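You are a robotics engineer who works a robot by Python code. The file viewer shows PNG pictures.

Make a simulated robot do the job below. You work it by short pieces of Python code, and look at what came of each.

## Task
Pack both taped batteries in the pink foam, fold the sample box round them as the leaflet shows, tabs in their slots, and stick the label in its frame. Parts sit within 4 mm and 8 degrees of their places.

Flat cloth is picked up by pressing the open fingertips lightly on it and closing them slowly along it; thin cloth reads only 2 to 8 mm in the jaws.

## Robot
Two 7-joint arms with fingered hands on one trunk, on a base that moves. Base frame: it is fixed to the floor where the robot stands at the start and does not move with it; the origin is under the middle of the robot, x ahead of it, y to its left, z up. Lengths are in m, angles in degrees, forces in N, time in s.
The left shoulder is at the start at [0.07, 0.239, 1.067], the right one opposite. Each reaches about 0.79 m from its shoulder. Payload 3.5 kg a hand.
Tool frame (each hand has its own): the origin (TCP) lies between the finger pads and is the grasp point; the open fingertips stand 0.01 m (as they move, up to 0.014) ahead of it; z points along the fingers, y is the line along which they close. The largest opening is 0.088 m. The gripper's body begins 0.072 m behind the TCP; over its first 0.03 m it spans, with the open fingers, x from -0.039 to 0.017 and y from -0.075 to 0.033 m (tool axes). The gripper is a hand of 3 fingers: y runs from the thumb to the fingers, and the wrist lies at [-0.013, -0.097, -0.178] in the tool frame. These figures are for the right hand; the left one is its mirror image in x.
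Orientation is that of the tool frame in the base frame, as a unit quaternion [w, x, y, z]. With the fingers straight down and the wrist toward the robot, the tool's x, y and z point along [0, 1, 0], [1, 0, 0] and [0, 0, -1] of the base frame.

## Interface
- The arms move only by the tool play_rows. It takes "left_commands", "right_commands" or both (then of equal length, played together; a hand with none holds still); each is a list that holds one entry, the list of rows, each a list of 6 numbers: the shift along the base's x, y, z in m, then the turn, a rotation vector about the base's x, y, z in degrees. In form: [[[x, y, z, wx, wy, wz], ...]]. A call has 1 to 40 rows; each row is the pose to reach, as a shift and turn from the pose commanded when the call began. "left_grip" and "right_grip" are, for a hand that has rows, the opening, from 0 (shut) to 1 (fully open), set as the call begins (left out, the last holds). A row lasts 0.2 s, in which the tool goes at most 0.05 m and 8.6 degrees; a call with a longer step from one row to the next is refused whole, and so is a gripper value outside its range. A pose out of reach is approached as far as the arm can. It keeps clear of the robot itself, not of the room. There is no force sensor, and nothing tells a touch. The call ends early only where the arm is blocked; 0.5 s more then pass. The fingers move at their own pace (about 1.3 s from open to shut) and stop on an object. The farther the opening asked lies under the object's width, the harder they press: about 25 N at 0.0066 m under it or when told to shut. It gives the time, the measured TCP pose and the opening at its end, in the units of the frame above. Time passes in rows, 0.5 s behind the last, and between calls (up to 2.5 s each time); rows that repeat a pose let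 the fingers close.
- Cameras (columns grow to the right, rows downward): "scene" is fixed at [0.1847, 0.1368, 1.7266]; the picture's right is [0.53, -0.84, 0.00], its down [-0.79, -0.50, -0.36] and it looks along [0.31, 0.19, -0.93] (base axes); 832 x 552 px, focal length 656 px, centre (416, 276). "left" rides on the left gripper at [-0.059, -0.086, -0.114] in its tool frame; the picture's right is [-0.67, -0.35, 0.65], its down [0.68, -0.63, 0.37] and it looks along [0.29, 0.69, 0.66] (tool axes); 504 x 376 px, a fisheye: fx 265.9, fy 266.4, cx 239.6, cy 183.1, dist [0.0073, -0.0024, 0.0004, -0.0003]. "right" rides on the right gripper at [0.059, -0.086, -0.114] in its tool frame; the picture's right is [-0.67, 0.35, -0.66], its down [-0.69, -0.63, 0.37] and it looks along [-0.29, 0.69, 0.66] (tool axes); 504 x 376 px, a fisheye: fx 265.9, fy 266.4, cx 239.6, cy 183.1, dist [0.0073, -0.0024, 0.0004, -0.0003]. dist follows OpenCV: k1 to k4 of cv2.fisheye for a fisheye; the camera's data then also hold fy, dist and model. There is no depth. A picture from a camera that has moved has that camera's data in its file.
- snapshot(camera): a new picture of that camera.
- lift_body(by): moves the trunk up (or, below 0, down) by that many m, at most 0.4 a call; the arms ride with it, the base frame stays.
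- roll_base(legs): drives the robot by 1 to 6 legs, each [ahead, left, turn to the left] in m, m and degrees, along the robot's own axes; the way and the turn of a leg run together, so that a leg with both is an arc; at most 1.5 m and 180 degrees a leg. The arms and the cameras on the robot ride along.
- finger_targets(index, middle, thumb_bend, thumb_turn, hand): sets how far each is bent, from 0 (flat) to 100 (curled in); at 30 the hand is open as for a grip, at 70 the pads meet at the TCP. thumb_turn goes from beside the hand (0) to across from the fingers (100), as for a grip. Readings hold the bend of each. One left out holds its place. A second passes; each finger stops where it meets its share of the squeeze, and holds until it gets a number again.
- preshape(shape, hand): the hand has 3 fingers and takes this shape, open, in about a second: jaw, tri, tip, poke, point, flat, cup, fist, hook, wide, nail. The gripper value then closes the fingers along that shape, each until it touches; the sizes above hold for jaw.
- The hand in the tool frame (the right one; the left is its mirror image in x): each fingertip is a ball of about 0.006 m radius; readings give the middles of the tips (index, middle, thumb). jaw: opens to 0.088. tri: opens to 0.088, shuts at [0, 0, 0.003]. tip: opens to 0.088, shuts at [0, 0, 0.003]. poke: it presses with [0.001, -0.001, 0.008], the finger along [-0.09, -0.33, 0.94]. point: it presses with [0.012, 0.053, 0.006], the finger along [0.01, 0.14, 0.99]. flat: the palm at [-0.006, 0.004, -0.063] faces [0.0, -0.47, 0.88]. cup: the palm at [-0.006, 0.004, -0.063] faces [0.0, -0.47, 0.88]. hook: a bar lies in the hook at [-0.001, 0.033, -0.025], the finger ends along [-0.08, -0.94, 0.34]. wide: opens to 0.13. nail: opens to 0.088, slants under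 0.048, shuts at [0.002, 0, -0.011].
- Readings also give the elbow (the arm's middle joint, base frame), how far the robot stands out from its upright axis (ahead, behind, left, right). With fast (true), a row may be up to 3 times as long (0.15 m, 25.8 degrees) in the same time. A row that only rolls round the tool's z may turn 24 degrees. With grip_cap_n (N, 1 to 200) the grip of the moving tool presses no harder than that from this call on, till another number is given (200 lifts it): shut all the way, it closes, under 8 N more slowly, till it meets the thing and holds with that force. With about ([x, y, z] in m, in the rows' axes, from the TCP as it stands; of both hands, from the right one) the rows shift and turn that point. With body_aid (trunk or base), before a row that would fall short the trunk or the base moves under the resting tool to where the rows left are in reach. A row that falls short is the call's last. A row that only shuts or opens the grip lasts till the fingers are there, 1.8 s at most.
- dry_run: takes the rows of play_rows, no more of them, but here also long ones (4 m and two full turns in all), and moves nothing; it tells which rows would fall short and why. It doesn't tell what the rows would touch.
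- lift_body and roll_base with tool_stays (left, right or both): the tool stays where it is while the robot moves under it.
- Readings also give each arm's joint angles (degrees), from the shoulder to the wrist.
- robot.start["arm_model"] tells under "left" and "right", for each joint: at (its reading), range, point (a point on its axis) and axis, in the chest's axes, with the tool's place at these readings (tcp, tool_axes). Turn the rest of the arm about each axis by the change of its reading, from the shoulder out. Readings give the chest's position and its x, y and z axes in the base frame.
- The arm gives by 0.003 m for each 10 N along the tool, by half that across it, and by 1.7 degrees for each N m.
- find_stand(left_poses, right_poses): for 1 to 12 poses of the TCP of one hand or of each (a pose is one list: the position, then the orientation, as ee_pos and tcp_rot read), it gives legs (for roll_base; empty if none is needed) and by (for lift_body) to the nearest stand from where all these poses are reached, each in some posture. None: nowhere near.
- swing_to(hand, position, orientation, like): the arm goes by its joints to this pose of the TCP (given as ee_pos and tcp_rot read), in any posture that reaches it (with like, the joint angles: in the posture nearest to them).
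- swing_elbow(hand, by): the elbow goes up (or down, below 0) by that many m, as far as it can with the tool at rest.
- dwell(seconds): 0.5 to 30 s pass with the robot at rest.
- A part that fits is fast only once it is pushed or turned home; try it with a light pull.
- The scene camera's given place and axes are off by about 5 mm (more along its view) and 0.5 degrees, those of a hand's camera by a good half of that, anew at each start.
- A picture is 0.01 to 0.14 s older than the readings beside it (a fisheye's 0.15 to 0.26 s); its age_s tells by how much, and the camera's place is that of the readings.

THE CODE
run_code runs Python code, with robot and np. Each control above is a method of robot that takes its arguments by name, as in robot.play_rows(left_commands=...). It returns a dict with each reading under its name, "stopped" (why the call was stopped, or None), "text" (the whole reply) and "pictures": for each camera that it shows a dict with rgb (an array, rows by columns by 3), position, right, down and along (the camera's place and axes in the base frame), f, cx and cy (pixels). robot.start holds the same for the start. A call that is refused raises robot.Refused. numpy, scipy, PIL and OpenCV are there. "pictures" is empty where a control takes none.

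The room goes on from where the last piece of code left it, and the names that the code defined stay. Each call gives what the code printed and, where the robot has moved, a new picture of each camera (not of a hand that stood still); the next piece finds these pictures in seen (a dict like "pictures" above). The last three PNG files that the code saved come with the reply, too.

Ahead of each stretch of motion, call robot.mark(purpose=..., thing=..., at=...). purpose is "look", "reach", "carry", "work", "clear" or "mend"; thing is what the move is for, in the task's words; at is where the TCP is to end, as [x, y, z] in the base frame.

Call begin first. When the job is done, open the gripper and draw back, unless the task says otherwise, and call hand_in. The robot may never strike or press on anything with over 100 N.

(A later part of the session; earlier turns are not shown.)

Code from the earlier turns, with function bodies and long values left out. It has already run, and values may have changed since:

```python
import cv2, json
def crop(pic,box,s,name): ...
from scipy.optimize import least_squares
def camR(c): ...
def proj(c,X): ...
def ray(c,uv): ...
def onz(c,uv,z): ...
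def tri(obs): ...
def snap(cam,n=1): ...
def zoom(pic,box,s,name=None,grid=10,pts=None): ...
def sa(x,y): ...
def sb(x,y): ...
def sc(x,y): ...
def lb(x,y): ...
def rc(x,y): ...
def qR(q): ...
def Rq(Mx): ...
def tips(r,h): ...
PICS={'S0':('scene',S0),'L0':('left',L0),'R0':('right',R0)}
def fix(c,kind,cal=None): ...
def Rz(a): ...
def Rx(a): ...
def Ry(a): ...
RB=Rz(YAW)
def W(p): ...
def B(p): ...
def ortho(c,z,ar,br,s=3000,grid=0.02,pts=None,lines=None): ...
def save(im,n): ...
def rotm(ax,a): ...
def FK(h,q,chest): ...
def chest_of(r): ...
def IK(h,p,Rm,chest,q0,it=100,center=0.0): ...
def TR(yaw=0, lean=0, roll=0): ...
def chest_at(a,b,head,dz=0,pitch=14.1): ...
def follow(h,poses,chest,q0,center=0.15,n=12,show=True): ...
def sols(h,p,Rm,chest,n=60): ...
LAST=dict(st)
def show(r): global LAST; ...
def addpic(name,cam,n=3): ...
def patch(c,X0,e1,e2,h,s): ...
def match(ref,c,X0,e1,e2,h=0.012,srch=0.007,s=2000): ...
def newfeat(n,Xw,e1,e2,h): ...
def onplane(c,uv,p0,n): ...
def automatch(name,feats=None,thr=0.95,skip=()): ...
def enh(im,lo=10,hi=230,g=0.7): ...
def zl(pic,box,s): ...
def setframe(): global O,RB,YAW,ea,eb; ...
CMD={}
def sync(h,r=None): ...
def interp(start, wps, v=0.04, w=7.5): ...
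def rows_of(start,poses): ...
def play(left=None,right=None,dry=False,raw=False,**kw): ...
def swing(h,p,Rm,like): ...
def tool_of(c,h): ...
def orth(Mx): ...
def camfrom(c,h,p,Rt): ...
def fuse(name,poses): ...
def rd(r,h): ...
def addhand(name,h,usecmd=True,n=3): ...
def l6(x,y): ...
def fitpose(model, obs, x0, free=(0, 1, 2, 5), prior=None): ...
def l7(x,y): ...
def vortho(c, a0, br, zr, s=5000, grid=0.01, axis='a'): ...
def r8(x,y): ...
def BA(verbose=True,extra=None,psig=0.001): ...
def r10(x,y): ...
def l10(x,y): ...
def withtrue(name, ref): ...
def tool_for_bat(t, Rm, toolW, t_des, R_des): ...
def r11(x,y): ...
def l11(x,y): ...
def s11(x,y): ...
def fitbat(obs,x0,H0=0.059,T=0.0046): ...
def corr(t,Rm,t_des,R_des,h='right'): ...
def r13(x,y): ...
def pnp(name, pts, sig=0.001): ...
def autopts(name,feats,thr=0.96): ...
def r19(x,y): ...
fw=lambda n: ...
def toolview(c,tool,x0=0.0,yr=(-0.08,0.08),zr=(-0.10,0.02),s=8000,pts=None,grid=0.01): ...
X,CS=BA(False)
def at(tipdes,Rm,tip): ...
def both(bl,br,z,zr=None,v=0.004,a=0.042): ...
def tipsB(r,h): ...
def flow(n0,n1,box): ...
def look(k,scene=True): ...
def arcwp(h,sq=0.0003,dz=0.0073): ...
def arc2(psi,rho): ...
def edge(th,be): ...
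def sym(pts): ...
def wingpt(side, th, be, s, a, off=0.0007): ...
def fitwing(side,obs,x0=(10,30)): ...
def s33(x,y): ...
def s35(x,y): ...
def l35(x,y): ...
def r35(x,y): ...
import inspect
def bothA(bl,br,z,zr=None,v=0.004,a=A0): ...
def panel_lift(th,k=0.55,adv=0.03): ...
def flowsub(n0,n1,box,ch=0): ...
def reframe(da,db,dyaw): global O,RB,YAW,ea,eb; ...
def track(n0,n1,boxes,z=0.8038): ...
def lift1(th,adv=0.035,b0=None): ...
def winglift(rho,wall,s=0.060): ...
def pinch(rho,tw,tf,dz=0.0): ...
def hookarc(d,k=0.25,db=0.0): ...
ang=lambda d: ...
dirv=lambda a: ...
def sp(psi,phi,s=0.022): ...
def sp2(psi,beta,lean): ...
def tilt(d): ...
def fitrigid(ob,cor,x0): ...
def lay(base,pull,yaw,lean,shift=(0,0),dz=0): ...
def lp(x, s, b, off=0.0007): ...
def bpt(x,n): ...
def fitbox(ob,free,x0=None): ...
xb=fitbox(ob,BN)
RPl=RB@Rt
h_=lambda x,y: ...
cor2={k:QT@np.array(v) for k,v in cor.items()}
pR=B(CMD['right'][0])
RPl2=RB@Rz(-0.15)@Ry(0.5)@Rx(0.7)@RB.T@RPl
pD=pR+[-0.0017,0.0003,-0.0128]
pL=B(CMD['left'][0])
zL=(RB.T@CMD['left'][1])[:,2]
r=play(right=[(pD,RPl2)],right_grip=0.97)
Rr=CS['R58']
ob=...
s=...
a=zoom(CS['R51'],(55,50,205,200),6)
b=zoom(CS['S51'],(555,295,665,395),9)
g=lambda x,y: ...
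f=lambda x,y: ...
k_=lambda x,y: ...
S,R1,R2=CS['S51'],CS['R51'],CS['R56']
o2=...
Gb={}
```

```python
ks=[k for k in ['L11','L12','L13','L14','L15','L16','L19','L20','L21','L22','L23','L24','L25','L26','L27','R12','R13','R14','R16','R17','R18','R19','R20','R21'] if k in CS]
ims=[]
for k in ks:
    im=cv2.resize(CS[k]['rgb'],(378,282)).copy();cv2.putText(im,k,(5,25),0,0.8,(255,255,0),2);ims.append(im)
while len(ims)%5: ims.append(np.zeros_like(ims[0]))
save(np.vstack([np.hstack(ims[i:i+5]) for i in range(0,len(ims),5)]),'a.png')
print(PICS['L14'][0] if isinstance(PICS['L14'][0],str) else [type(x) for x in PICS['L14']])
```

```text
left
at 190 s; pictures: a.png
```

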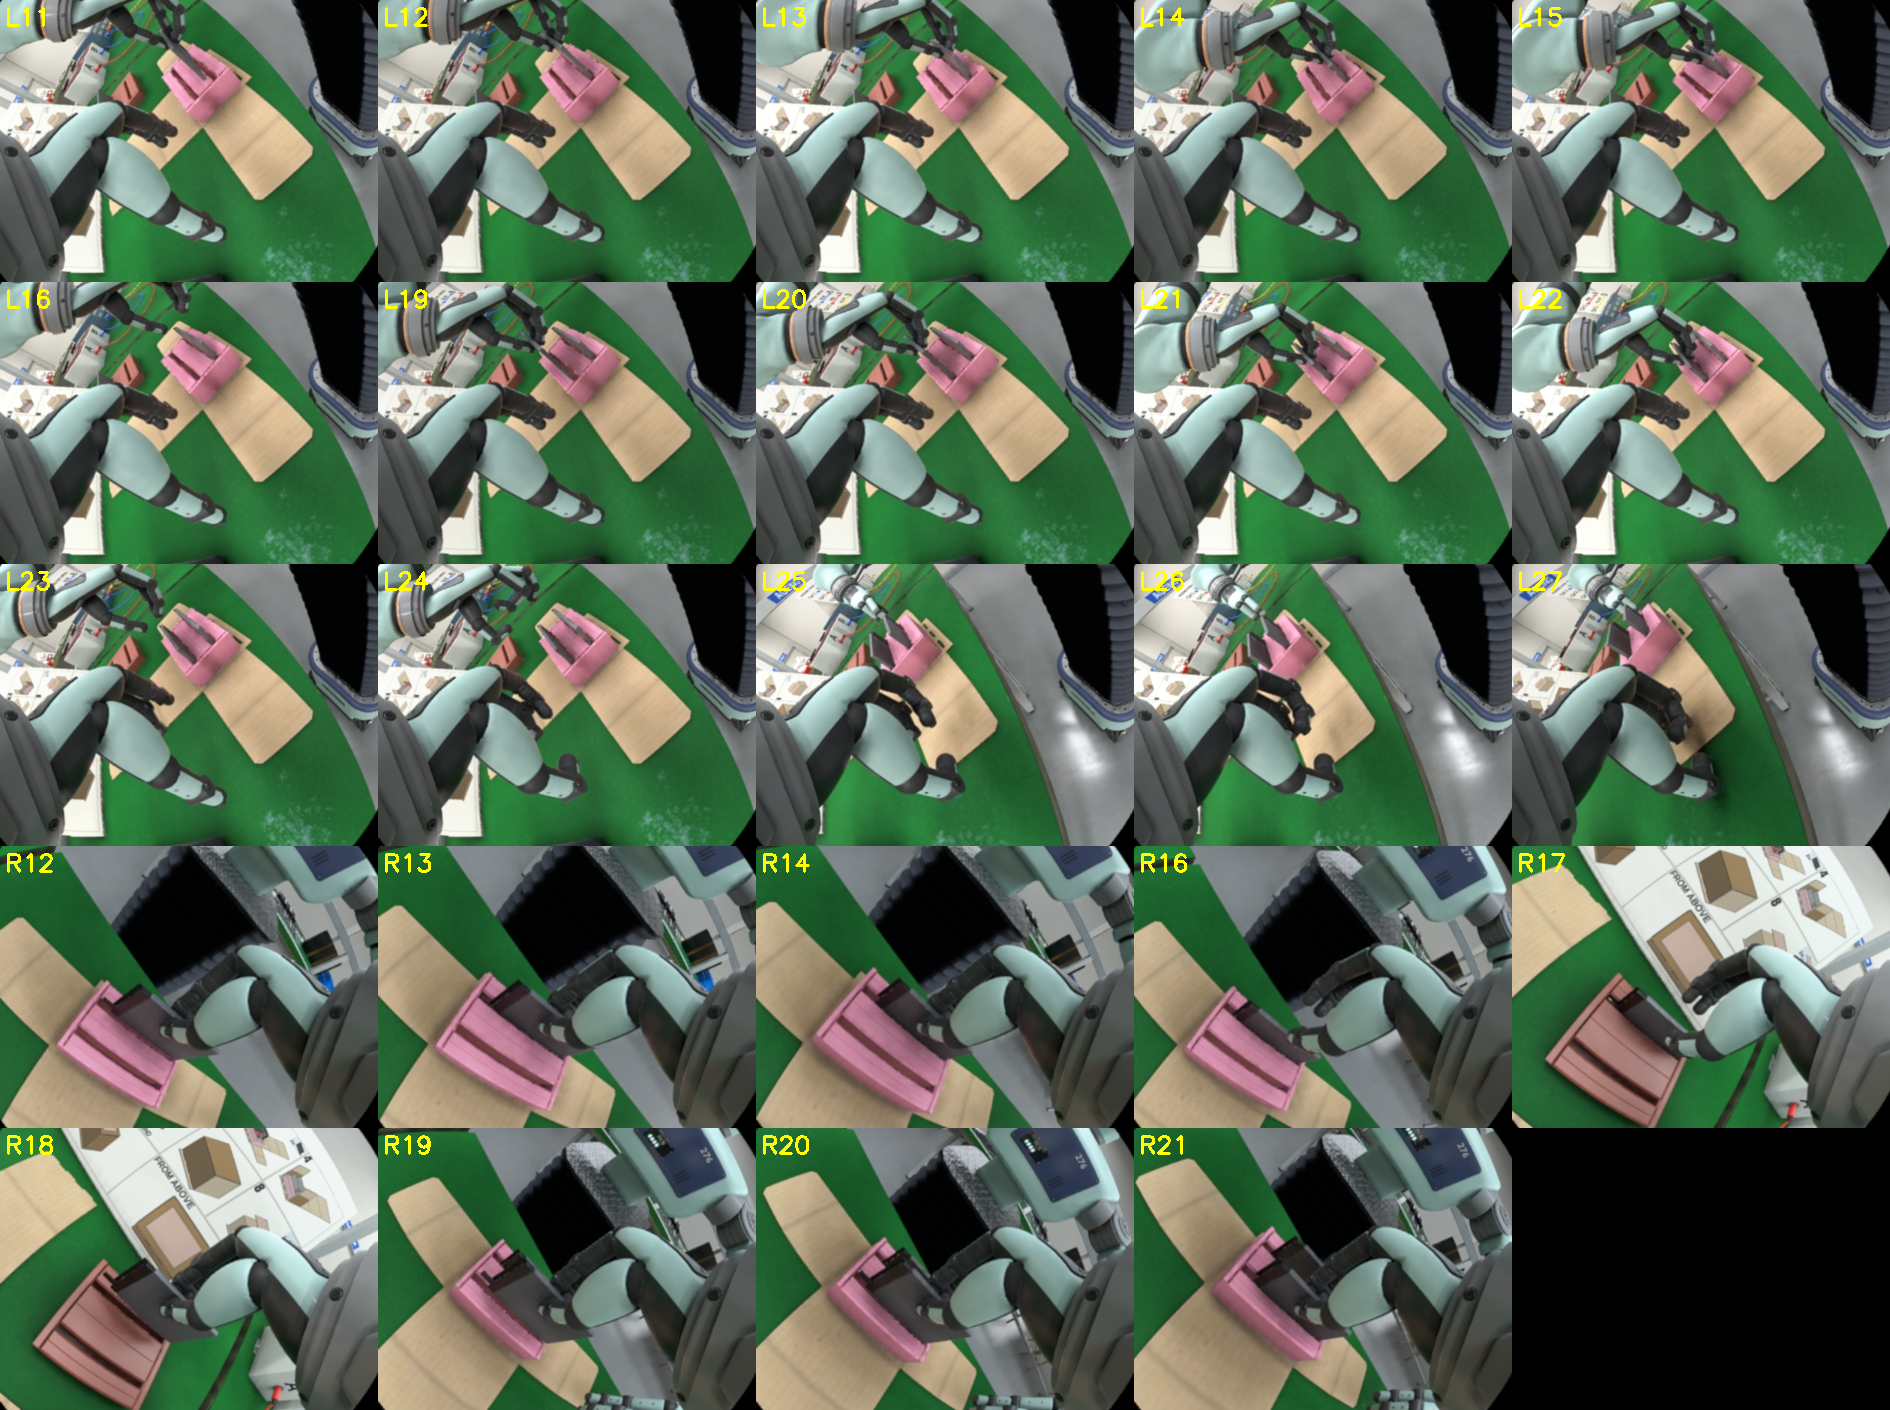

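```python
def bframe(G_):
    ex=(G_['TN']-G_['TT']+G_['BN']-G_['BT']);ex/=np.linalg.norm(ex)
    ey=(G_['TN']-G_['BN']+G_['TT']-G_['BT']);ey-=ex*(ey@ex);ey/=np.linalg.norm(ey);ez=np.cross(ex,ey)
    return (G_['TN']+G_['BN']+G_['TT']+G_['BT'])/4,np.stack([ex,ey,ez],1)
CL,CW,CT=0.0755,0.059,0.0048
c2,Q2=bframe(Gb);print(c2,np.round(Q2,3))
MA=np.array([[-1,0,0],[0,1,0],[0,0,-1.]])  # tool A axes in the battery frame
RA=RB@Q2@MA;SA=0.016
gA=c2+Q2@np.array([-CL/2+SA,0,0.0015])
preA=gA+Q2@np.array([0,0,0.028])
wr=[(pD+[0,0.012,0.035],None,0.02),(pD+[0,0.01,0.11],TR(-3,0,-12),0.04),(np.array([0.02,-0.20,0.935]),TR(-10,3,0),0.045),(preA+[0,0,0.03],RA,0.04),(preA,RA,0.02)]
HO=np.array([0.02,-0.11,0.975]);RAh=TR(90,-45)
d=play(right=wr+[(gA,RA)],dry=True)
d=play(right=wr+[(gA+[0,0,0.06],RA,1),(HO,RAh,1)],dry=True)
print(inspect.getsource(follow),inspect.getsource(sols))
```

```text
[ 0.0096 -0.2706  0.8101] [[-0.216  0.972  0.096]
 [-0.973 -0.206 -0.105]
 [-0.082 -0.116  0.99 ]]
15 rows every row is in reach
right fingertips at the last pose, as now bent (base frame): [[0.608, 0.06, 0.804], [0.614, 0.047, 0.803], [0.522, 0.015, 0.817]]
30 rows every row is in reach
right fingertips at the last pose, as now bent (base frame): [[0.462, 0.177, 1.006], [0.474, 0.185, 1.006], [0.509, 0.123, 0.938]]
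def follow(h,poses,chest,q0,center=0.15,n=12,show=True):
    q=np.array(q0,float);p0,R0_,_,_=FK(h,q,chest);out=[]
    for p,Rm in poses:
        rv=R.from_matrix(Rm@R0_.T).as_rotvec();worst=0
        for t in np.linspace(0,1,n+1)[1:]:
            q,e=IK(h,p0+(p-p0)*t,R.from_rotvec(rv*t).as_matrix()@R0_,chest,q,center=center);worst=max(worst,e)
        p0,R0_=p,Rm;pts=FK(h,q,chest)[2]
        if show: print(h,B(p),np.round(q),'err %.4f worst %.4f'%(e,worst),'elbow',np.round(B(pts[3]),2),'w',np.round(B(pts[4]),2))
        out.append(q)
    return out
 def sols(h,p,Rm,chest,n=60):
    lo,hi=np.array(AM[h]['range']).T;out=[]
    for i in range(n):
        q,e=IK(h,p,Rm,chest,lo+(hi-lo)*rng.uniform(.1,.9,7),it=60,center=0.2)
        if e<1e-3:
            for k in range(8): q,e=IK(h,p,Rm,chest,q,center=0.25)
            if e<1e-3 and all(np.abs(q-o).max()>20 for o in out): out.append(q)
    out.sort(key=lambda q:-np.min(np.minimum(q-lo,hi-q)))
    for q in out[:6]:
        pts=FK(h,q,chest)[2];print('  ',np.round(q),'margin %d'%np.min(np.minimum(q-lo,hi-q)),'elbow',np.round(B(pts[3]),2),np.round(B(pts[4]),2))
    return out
at 190 s; pictures: scene
```

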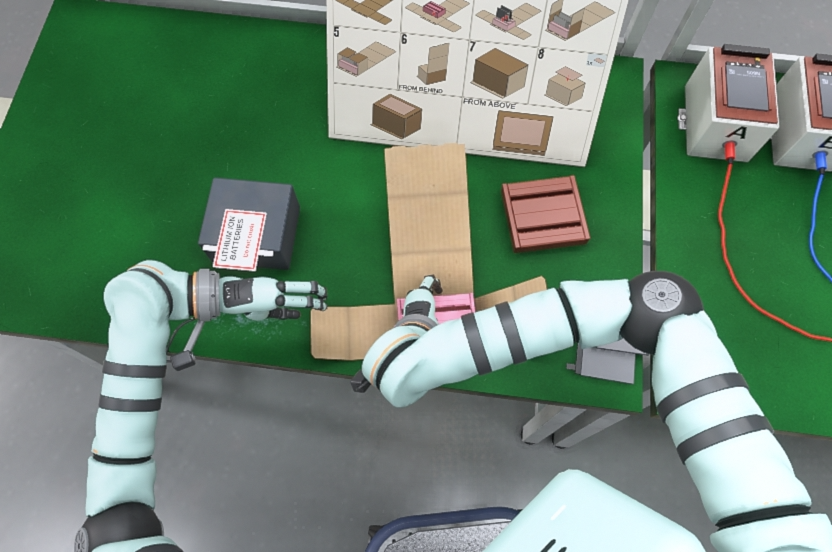

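```python
robot.mark(purpose='mend',thing='taped battery lying on the mat (first)',at=W(gA).tolist())
r=play(right=wr)
print(r['right_bend'],r['right_fingertips'])
look(59)
P=np.array([Gb[k] for k in('TN','BN','TT','BT','1BN','1BT')])
save(zoom(CS['R59'],(100,100,400,376),4,pts=proj(CS['R59'],W(P))),'a.png')
```

```text
t 193.7 stopped None
left [0.0547 0.1768 0.8892] y [ 0.031 -0.766  0.643] z [ 0.021 -0.642 -0.766] w 0.0393 q [34.2, 43.7, -4.6, 87.9, 148.9, -97.9, -41.0]
right [ 0.0172 -0.2543  0.8416] y [ 0.973 -0.205 -0.11 ] z [-0.09   0.105 -0.99 ] w 0.0803 q [55.7, 75.7, -54.5, 133.9, 74.1, -94.2, 117.6]
   right meas-cmd mm [ 0.1 -1.8  0.5] deg [ 0.01 -0.36  0.04]
[32.0, 32.0, 35.0, 97.0] [[0.0046, 0.0471, 0.0026], [-0.0091, 0.0484, 0.0031], [-0.0004, -0.0493, 0.0014]]
Traceback (most recent call last):
  File "code54", line 7, in look
    addhand('L%s'%k,'left');addhand('R%s'%k,'right')
    ~~~~~~~^^^^^^^^^^^^^^^^
  File "code19", line 8, in addhand
    addpic(name,h,n);fuse(name,[rd(LAST,h)]+([CMD[h]] if usecmd else []));return CS[name]
                     ~~~~^^^^^^^^^^^^^^^^^^^^^^^^^^^^^^^^^^^^^^^^^^^^^^^^
  File "code18", line 9, in fuse
    h,c=PICS[name]; c0=c.get('raw',c); L=[tool_of(c0,h)]+poses
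                                          ~~~~~~~^^^^^^
  File "code17", line 6, in tool_of
    Rt=camR(c).T@CT[h][1];return np.array(c['position'])-Rt@CT[h][0],Rt
                 ~~^^^
TypeError: 'float' object is not subscriptable
at 194 s; pictures: scene, right
```

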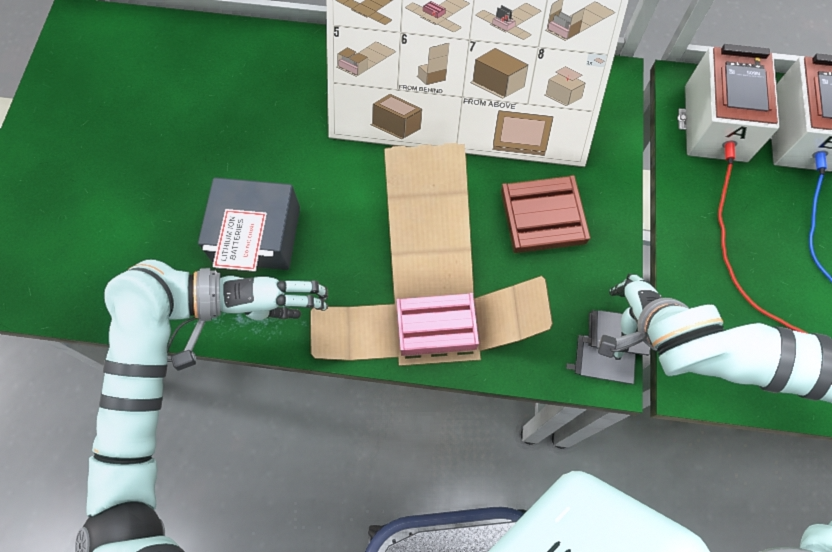

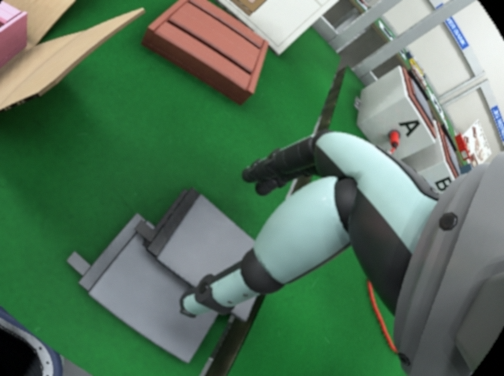

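```python
BL_,BW_,BT_=0.0755,0.059,0.0048
CT={}
for h,k in(('left','L58'),('right','R58')):
    o=PICS[k][1];p,Rt=o['tool'];CT[h]=(Rt.T@(np.array(o['position'])-p),np.array([o['right'],o['down'],o['along']])@Rt);print(h,CT[h])
names=set()
for n,v in list(globals().items()):
    if inspect.isfunction(v):
        def cn(co):
            s=set(co.co_names)
            for c in co.co_consts:
                if hasattr(c,'co_names'): s|=cn(c)
            return s
        names|={x for x in cn(v.__code__) if x in globals() and not inspect.isfunction(globals()[x]) and not inspect.ismodule(globals()[x])}
print(sorted(names))
look(59)
Pp=np.array([Gb[k] for k in('TN','BN','TT','BT','1BN','1BT')])
save(zoom(CS['R59'],(50,160,300,376),5,pts=proj(CS['R59'],W(Pp))),'a.png')
save(zoom(CS['S59'],(300,130,580,380),4),'b.png')
```

```text
left (array([-0.059, -0.086, -0.114]), array([[-0.6712, -0.3491,  0.654 ],
       [ 0.6845, -0.6305,  0.3659],
       [ 0.2846,  0.6932,  0.6621]]))
right (array([ 0.059, -0.086, -0.114]), array([[-0.6712,  0.3491, -0.654 ],
       [-0.6845, -0.6305,  0.3659],
       [-0.2846,  0.6932,  0.6621]]))
['AM', 'AP', 'BC', 'BI', 'CAL', 'CMD', 'CS', 'CT', 'FEAT', 'FM', 'HI', 'HW', 'KNOWN', 'LAST', 'O', 'OBS', 'PICS', 'PIV', 'R', 'R0c', 'RB', 'RD', 'RL', 'RL0', 'RR', 'RW', 'R_i', 'SAMEZ', 'TIP', 'WP', 'X', 'X0', 'YAW', 'Z0', 'dh', 'ea', 'eb', 'fp', 'pL0', 'p_i', 'rng', 'robot', 'tip0', 'vv', 'x', 'yw', 'zz']
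L59 tool [0.0552 0.1763 0.8891] dev mm [[1.5, 0.2, 2.0], [-0.6, 0.5, 0.1], [-0.9, -0.7, -2.1]] [[0.0, -0.08, -0.03], [0.0, 0.15, -0.1], [-0.01, -0.07, 0.13]]
R59 tool [ 0.0171 -0.2533  0.8412] dev mm [[-0.2, 0.3, -0.4], [0.1, -1.0, 0.4], [0.1, 0.8, -0.1]] [[0.1, -0.1, -0.02], [-0.05, -0.13, 0.03], [-0.05, 0.23, -0.01]]
at 194 s; pictures: a.png, b.png
```

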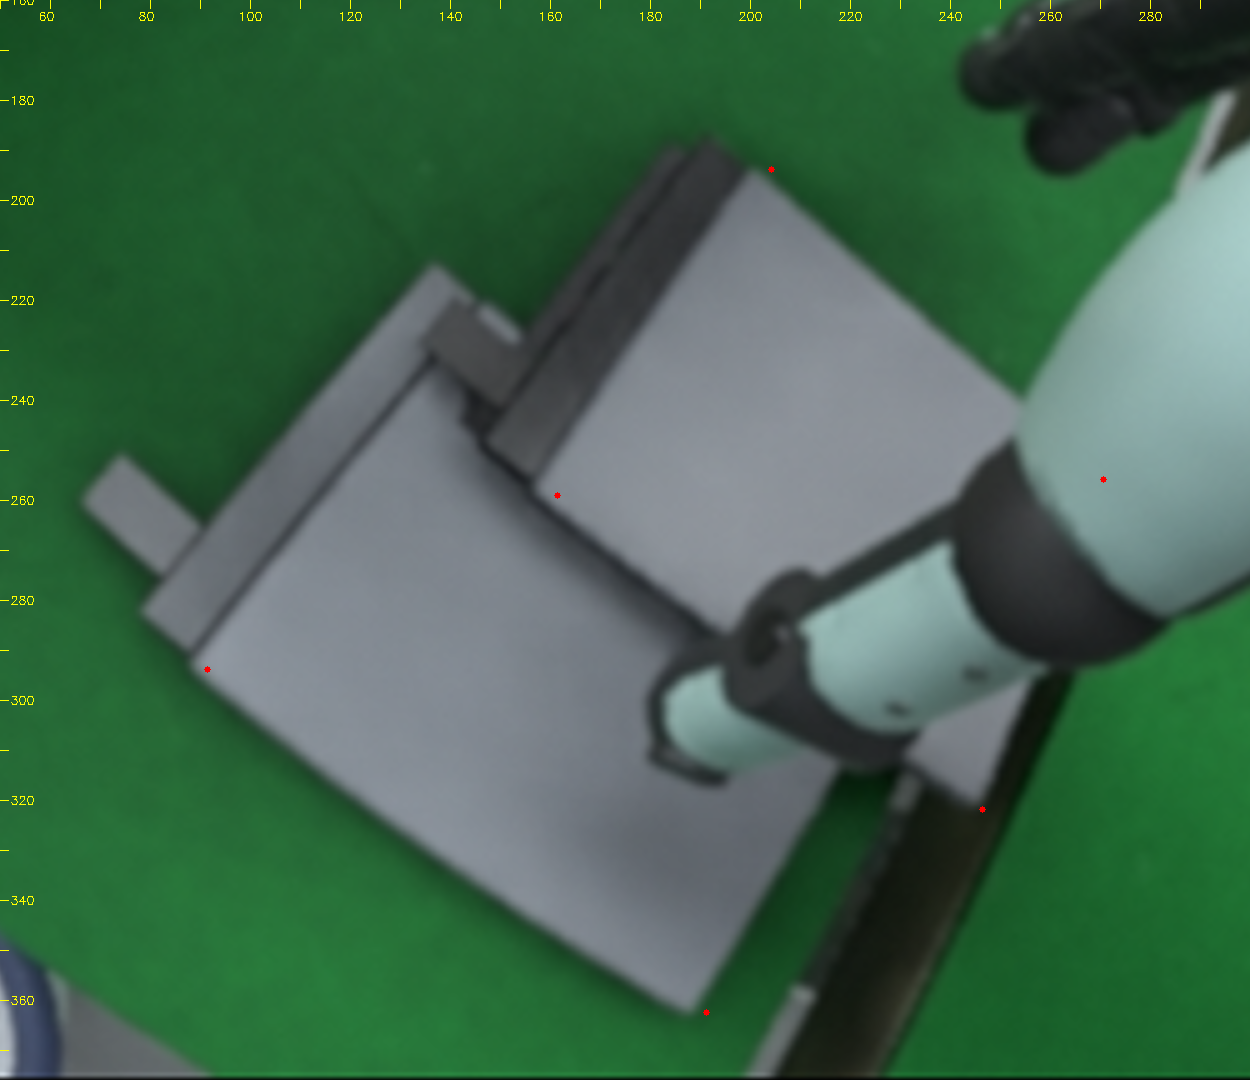

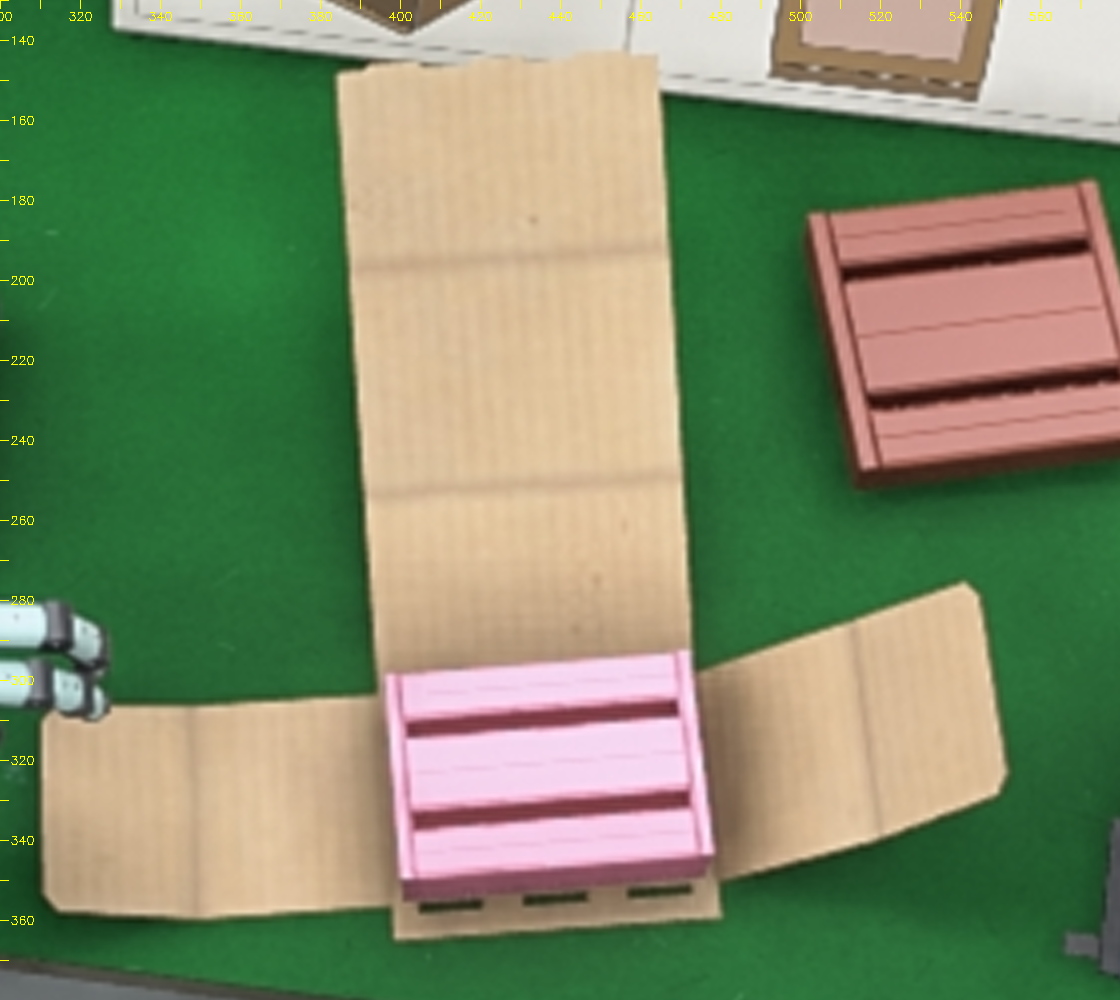

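```python
m_=lambda x,y:(50+x/5,160+y/5);R3=CS['R59']
bcor={'TN':(BL_/2,BW_/2,0),'BN':(BL_/2,-BW_/2,0),'TT':(-BL_/2,BW_/2,0),'BT':(-BL_/2,-BW_/2,0),'TTt':(-BL_/2-0.0078,BW_/2,0),'BTt':(-BL_/2-0.0078,-BW_/2,0)}
save(zoom(CS['S54'],(555,295,665,395),9),'a.png')
ob=[(R3,'TT',m_(752,168)),(R3,'BT',m_(534,486)),(R3,'BN',m_(978,806)),(R2,'TN',k_(1028,191)),(R2,'BN',k_(995,551)),(R2,'TT',k_(557,92)),(R2,'BT',k_(470,448)),(R1,'TN',g(259,804)),(R1,'BN',g(92,335))]
xB2=fitrigid(ob,bcor,[*c2,-102,5,-6])
ob=[(R3,'BT',m_(189,660)),(R3,'BN',m_(691,1015)),(R3,'TTt',m_(434,262)),(R3,'BTt',m_(140,611)),(R1,'BN',g(122,113)),(CS['S56'],'BN',(310+1035/3.2,130+811/3.2)),(CS['S56'],'BT',(310+866/3.2,130+783/3.2))]
xB1=fitrigid(ob,bcor,[-0.03,-0.24,0.808,-104,4,0])
Qb=lambda x:Rz(x[3])@Ry(x[4])@Rx(x[5])
for x_ in(xB2,xB1): print({k:np.round(x_[:3]+Qb(x_)@np.array(v),4) for k,v in bcor.items()})
```

```text
[   0.0101   -0.2701    0.8074 -102.9337    0.4567   -6.467 ] [ 0.7  1.5  1.   1.  -0.  -0.4 -0.2  0.  -1.4 -0.4 -0.2 -0.1 -1.1 -0.8  0.2 -0.4  0.9  0.5]
[  -0.0277   -0.241     0.8041 -104.7573    1.9248   -4.6431] [ 0.7  0.4 -0.2 -0.7  0.5  0.5  0.   1.   1.3 -0.2 -1.3  0.2 -1.  -0.7]
{'TN': array([ 0.0303, -0.3134,  0.8038]), 'BN': array([-0.0269, -0.3004,  0.8104]), 'TT': array([ 0.0472, -0.2399,  0.8044]), 'BT': array([-0.01  , -0.2268,  0.811 ]), 'TTt': array([ 0.0489, -0.2323,  0.8044]), 'BTt': array([-0.0082, -0.2192,  0.8111])}
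{'TN': array([-0.0089, -0.2849,  0.8005]), 'BN': array([-0.0658, -0.2701,  0.8053]), 'TT': array([ 0.0104, -0.212 ,  0.803 ]), 'BT': array([-0.0465, -0.1971,  0.8078]), 'TTt': array([ 0.0123, -0.2044,  0.8033]), 'BTt': array([-0.0446, -0.1896,  0.8081])}
at 194 s; pictures: a.png
```

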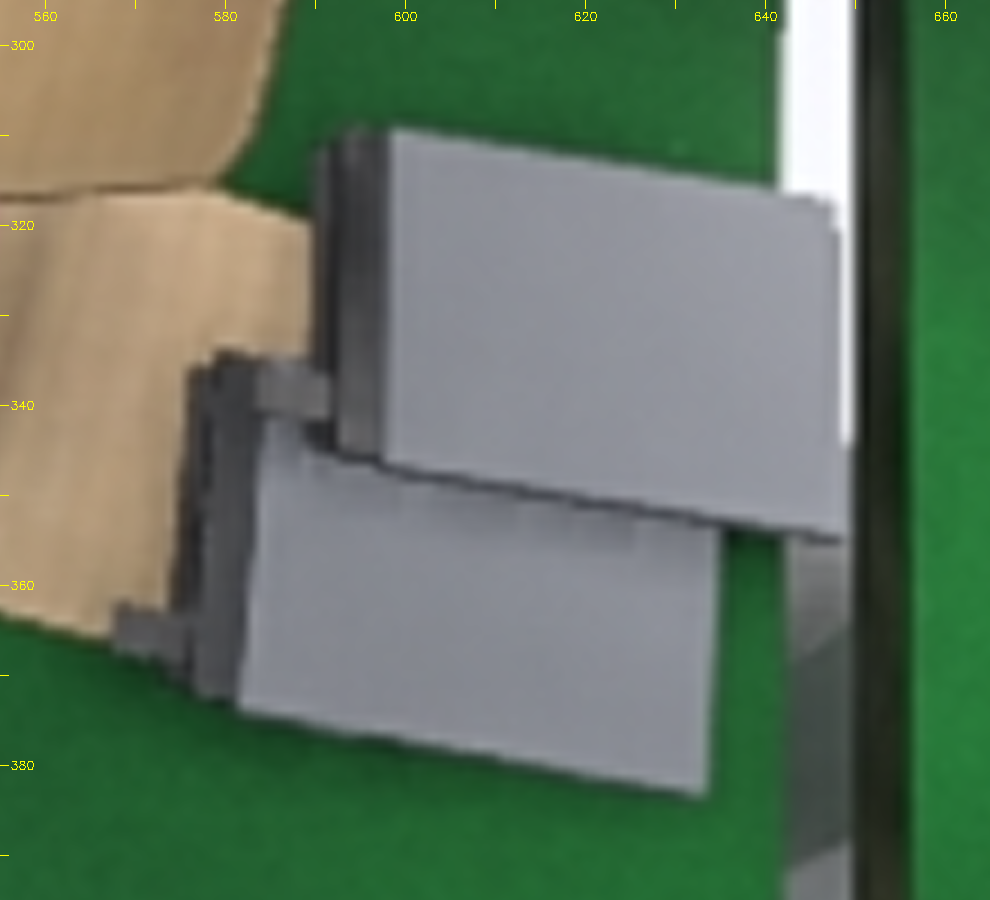

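```python
Q2=Qb(xB2);gA=xB2[:3]+Q2@np.array([-BL_/2+SA,0,0]);gA[:2]+=[-0.0008,0.0012];gA[2]=0.8122
RA=TR(-13,4.5,0);print(gA)
r=play(right=[(gA+[0,0,0.012],RA,0.01),(gA+[0,0,0.004],RA),(gA,RA)],right_grip=0.82)
print(r['right_bend'],r['right_fingertips'],np.round(tipsB(r,'right'),4))
addhand('R60','right');save(zoom(CS['R60'],(50,130,330,376),4),'a.png')
```

```text
[ 0.0142 -0.2477  0.8122]
t 195.0 stopped None
left [0.0545 0.1756 0.8894] y [ 0.03  -0.766  0.642] z [ 0.023 -0.641 -0.767] w 0.0393 q [34.2, 43.7, -4.6, 87.9, 148.9, -98.0, -41.0]
right [ 0.0149 -0.2497  0.813 ] y [ 0.972 -0.223 -0.073] z [-0.07   0.021 -0.997] w 0.0758 q [55.2, 70.0, -59.3, 133.0, 68.8, -102.2, 123.2]
   right meas-cmd mm [ 0.7 -1.9  0.8] deg [ 0.21 -0.4   0.03]
[36.0, 38.0, 36.0, 98.0] [[0.0034, 0.0393, 0.0049], [-0.009, 0.042, 0.0031], [-0.0002, -0.0429, 0.0029]] [[ 0.0536 -0.255   0.8053]
 [ 0.0535 -0.2677  0.8068]
 [-0.027  -0.2402  0.8132]]
R60 tool [ 0.0144 -0.2485  0.8127] dev mm [[-0.3, 0.3, 0.2], [0.5, -1.1, 0.3], [-0.2, 0.8, -0.5]] [[0.05, -0.2, -0.02], [0.08, -0.1, 0.03], [-0.13, 0.3, -0.0]]
at 195 s; pictures: scene, right, a.png
```

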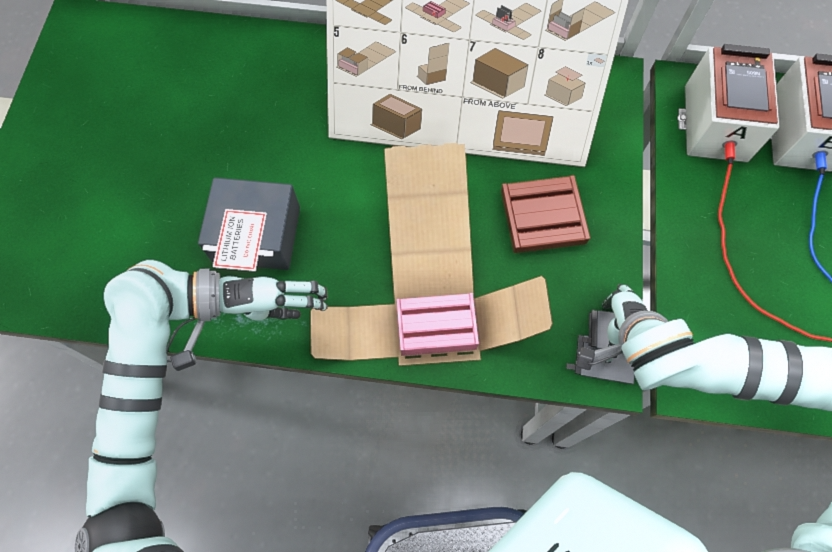

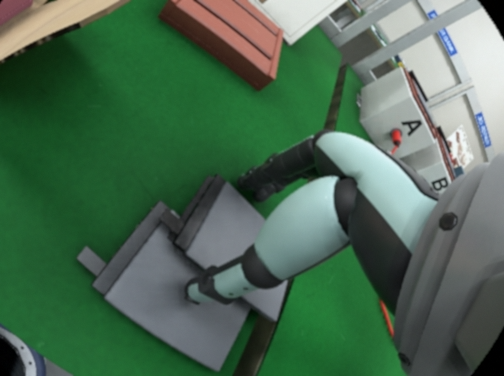

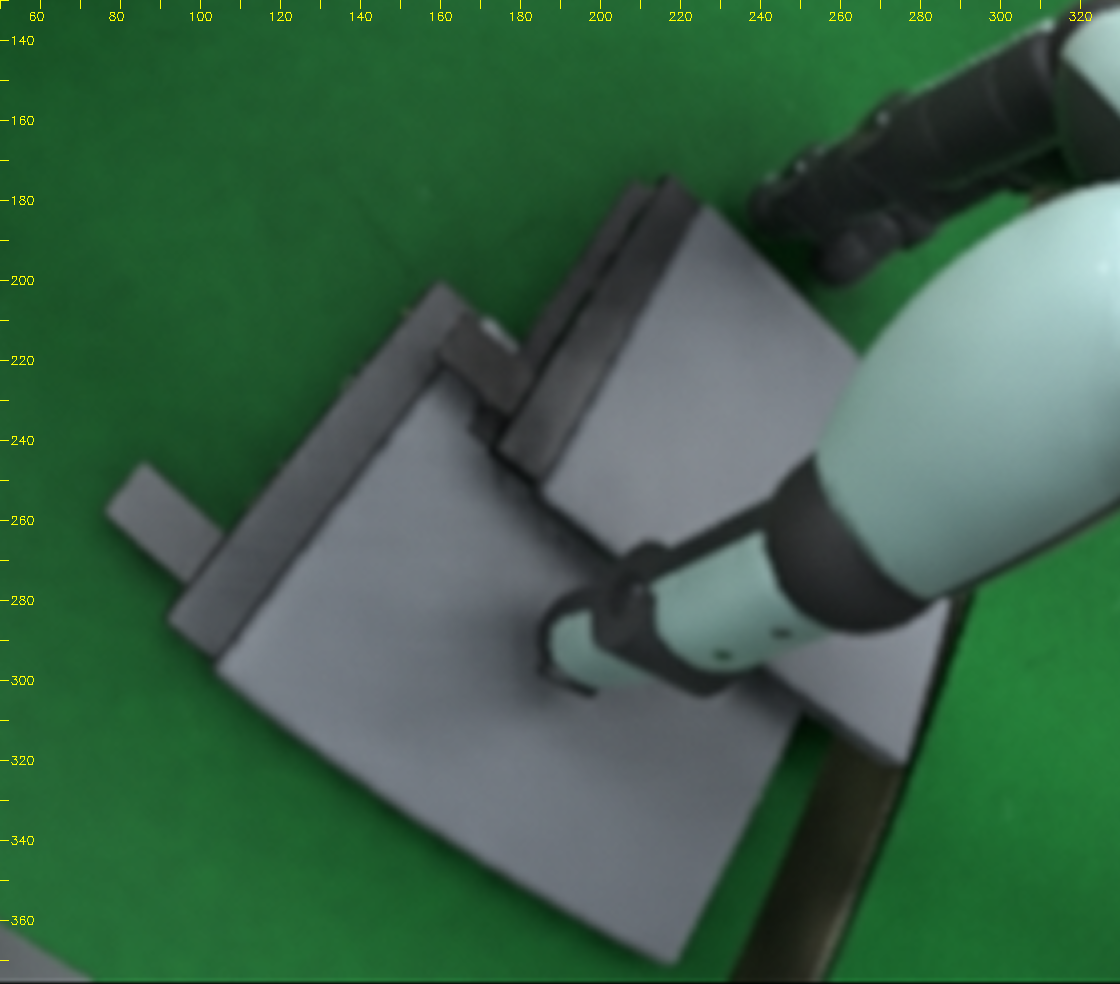

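```python
r=play(right=[(gA,RA)],right_grip=0.0,grip_cap_n=12)
print(r['right_bend'],r['right_fingertips'],np.round(tipsB(r,'right'),4))
r=play(right=[(gA,RA),(gA+[0,0,0.004],RA),(gA+[0,0.002,0.010],RA),(gA+[0,0.006,0.018],RA)])
print(r['right_bend'],r['right_fingertips'],np.round(tipsB(r,'right'),4))
addhand('R61','right');save(zoom(CS['R61'],(50,130,330,376),4),'a.png')
```

```text
t 196.5 stopped None
left [0.0547 0.1753 0.8894] y [ 0.031 -0.766  0.643] z [ 0.021 -0.642 -0.766] w 0.0393 q [34.2, 43.7, -4.6, 87.9, 148.9, -98.0, -41.0]
right [ 0.0154 -0.2495  0.8127] y [ 0.972 -0.225 -0.069] z [-0.066  0.018 -0.998] w 0.0625 q [55.2, 69.9, -59.3, 133.0, 68.7, -102.4, 123.3]
   right meas-cmd mm [ 1.2 -1.8  0.5] deg [ 0.03 -0.58 -0.06]
[36.0, 42.0, 45.0, 99.0] [[0.0056, 0.042, 0.0041], [-0.0089, 0.0374, 0.0022], [0.0011, -0.0306, 0.0032]] [[ 0.0572 -0.2534  0.8057]
 [ 0.0496 -0.2666  0.8079]
 [-0.0143 -0.2415  0.8116]]
t 197.8 stopped None
left [0.0548 0.1752 0.8894] y [ 0.031 -0.766  0.643] z [ 0.021 -0.642 -0.766] w 0.0393 q [34.2, 43.8, -4.6, 88.0, 148.9, -97.9, -41.0]
right [ 0.0133 -0.2427  0.83  ] y [ 0.972 -0.223 -0.075] z [-0.072  0.022 -0.997] w 0.0543 q [58.0, 70.1, -58.6, 134.2, 73.5, -105.3, 125.1]
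   right meas-cmd mm [-0.9 -1.  -0.2] deg [ 0.28 -0.25  0.03]
[44.0, 42.0, 52.0, 100.0] [[0.0048, 0.033, 0.005], [-0.0101, 0.0368, 0.0039], [0.0004, -0.0262, 0.0028]] [[ 0.0461 -0.2453  0.8226]
 [ 0.0465 -0.2607  0.8233]
 [-0.0123 -0.2364  0.8292]]
R61 tool [ 0.0144 -0.243   0.8302] dev mm [[1.3, -1.6, 0.3], [-1.1, 0.3, -0.2], [-0.2, 1.3, -0.0]] [[-0.01, -0.09, -0.05], [0.15, -0.08, 0.04], [-0.13, 0.17, 0.01]]
at 198 s; pictures: scene, right, a.png
```

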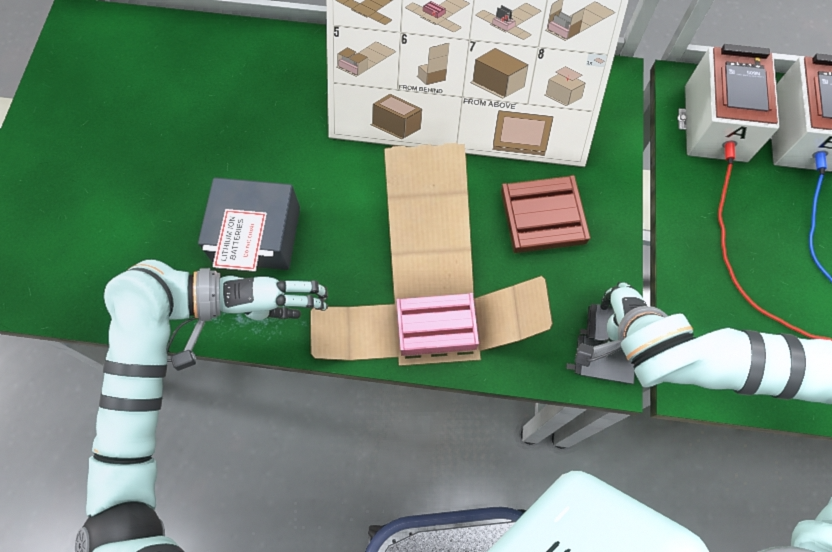

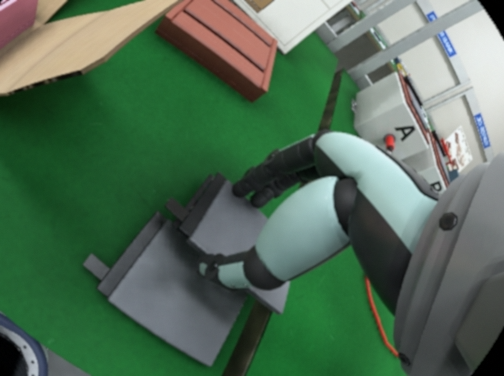

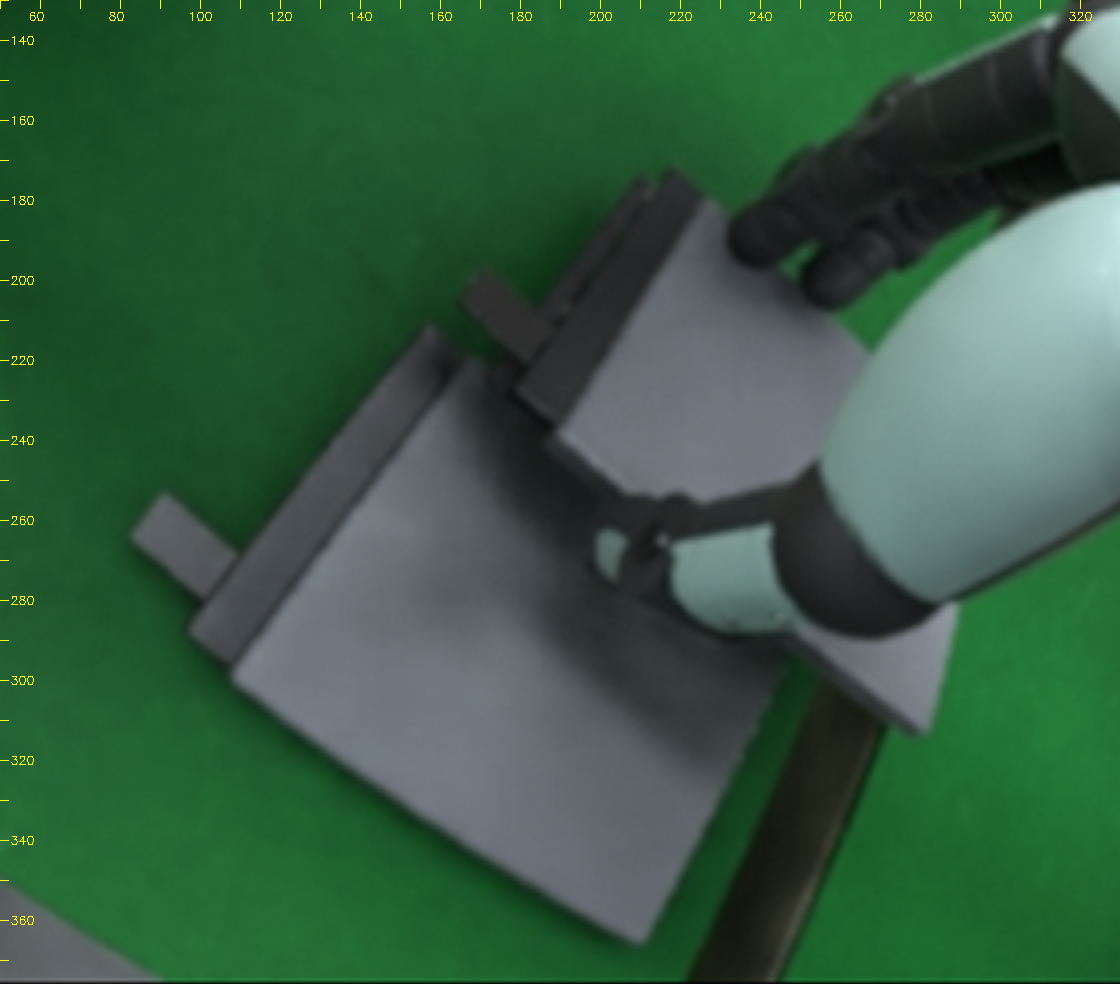

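```python
d=robot.dry_run(right_commands=[[[0,0,0,0,0,0]]]);print(d['text'])
addhand('R62','right');addpic('S62','scene');addhand('L62','left')
save(enh(zoom(CS['R62'],(50,130,330,376),4),0,200,0.8),'a.png');save(zoom(CS['S62'],(555,270,675,395),8),'b.png')
```

```text
every row is in reach
right fingertips at the last pose, as now bent (base frame): [[0.59, 0.059, 0.822], [0.6, 0.047, 0.822], [0.538, 0.032, 0.829]]
R62 tool [ 0.0144 -0.243   0.8302] dev mm [[1.3, -1.6, 0.3], [-1.1, 0.3, -0.2], [-0.2, 1.3, -0.0]] [[-0.01, -0.09, -0.05], [0.15, -0.08, 0.04], [-0.13, 0.17, 0.01]]
L62 tool [0.0554 0.1762 0.8892] dev mm [[1.6, 1.6, 2.0], [-0.5, -1.0, 0.2], [-1.0, -0.6, -2.2]] [[-0.08, -0.09, -0.09], [0.05, 0.15, -0.07], [0.04, -0.06, 0.16]]
at 198 s; pictures: scene, a.png, b.png
```

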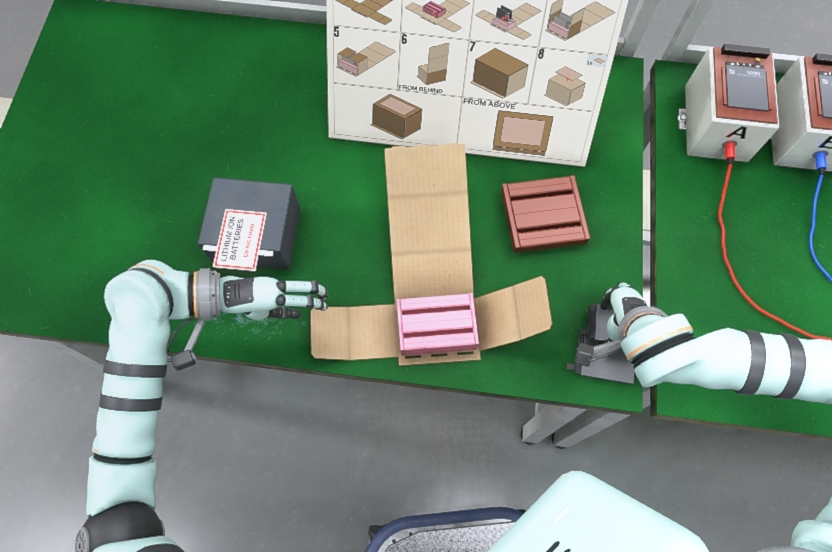

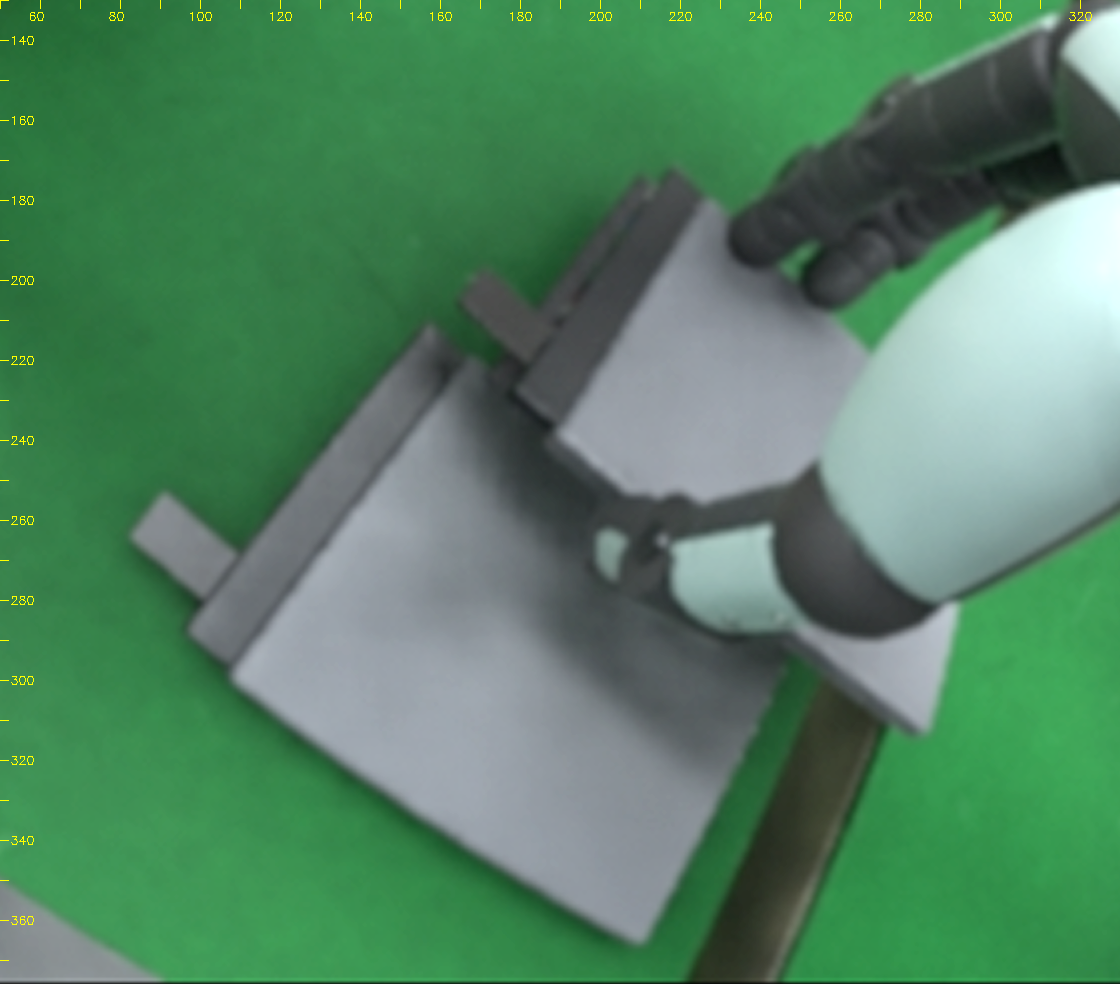

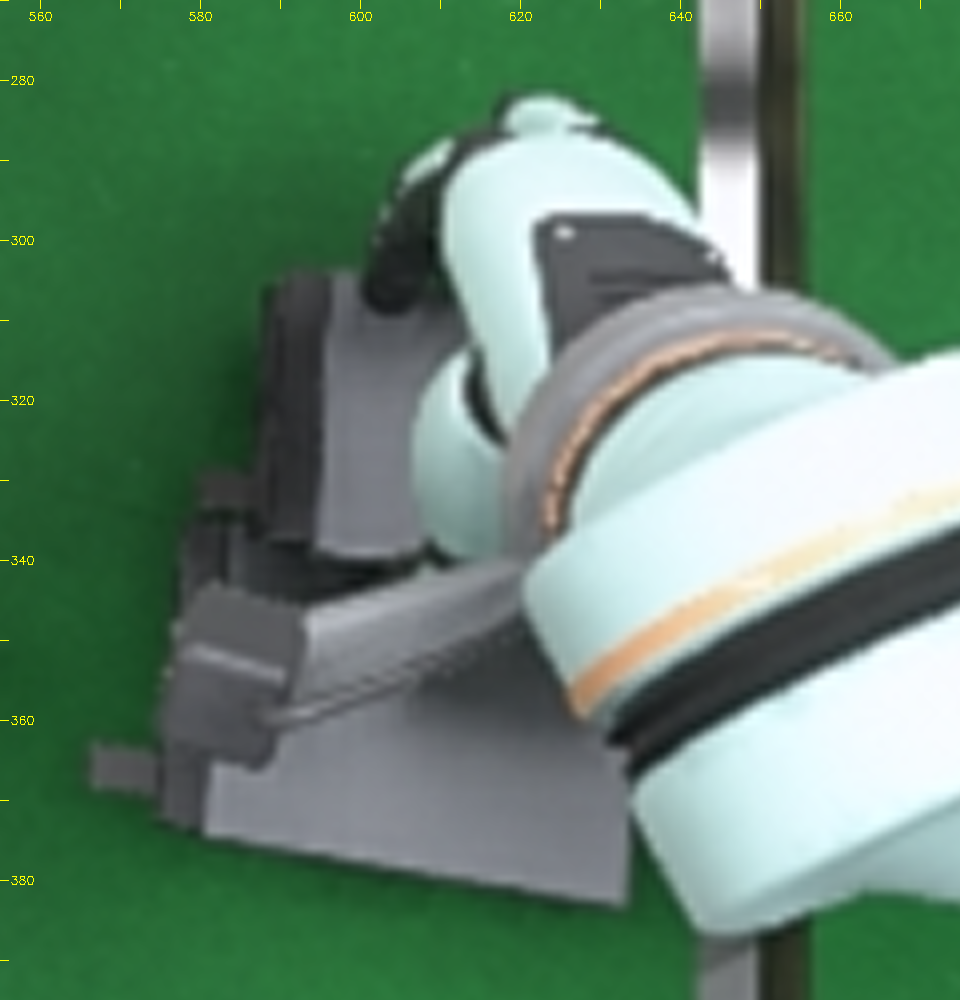

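```python
n_=lambda x,y:(50+x/4,130+y/4);s_=lambda x,y:(555+x/8,270+y/8);R4=CS['R62'];S4=CS['S62']
ob=[(R4,'TT',n_(705,199)),(R4,'BT',n_(558,430)),(R4,'BN',n_(930,722)),(R4,'TTt',n_(674,170)),(R4,'BTt',n_(519,390)),(S4,'TT',s_(331,273)),(S4,'BT',s_(320,550))]
xh=fitrigid(ob,bcor,[0.012,-0.265,0.825,-103,0,-6])
Qh=Qb(xh)
print({k:np.round(xh[:3]+Qh@np.array(v),4) for k,v in bcor.items()})
tl=CS['R62']['tool'];tp=B(tl[0]+np.array(LAST['right_fingertips'])@tl[1].T)
print('tips in battery frame',np.round((tp-xh[:3])@Qh,4))
save(enh(zoom(CS['L62'],(300,90,400,180),10),0,255,0.8),'a.png')
save(enh(zoom(R4,(160,160,300,320),8,pts=proj(R4,W(tp))),0,160,0.7),'b.png')
```

```text
[   0.0171   -0.2666    0.823  -105.3508   -5.168   -12.8847] [-0.   0.2  0.6 -0.1 -0.   0.2 -0.3 -0.2 -0.5  0.4  0.2 -0.5 -0.5 -0.7]
{'TN': array([ 0.0348, -0.3111,  0.8198]), 'BN': array([-0.0204, -0.2947,  0.8329]), 'TT': array([ 0.0547, -0.2386,  0.813 ]), 'BT': array([-0.0005, -0.2222,  0.8261]), 'TTt': array([ 0.0567, -0.2311,  0.8123]), 'BTt': array([ 0.0016, -0.2147,  0.8254])}
tips in battery frame [[-0.0281  0.0223  0.0075]
 [-0.0134  0.0268  0.0079]
 [-0.0207 -0.0362  0.0003]]
at 198 s; pictures: a.png, b.png
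```

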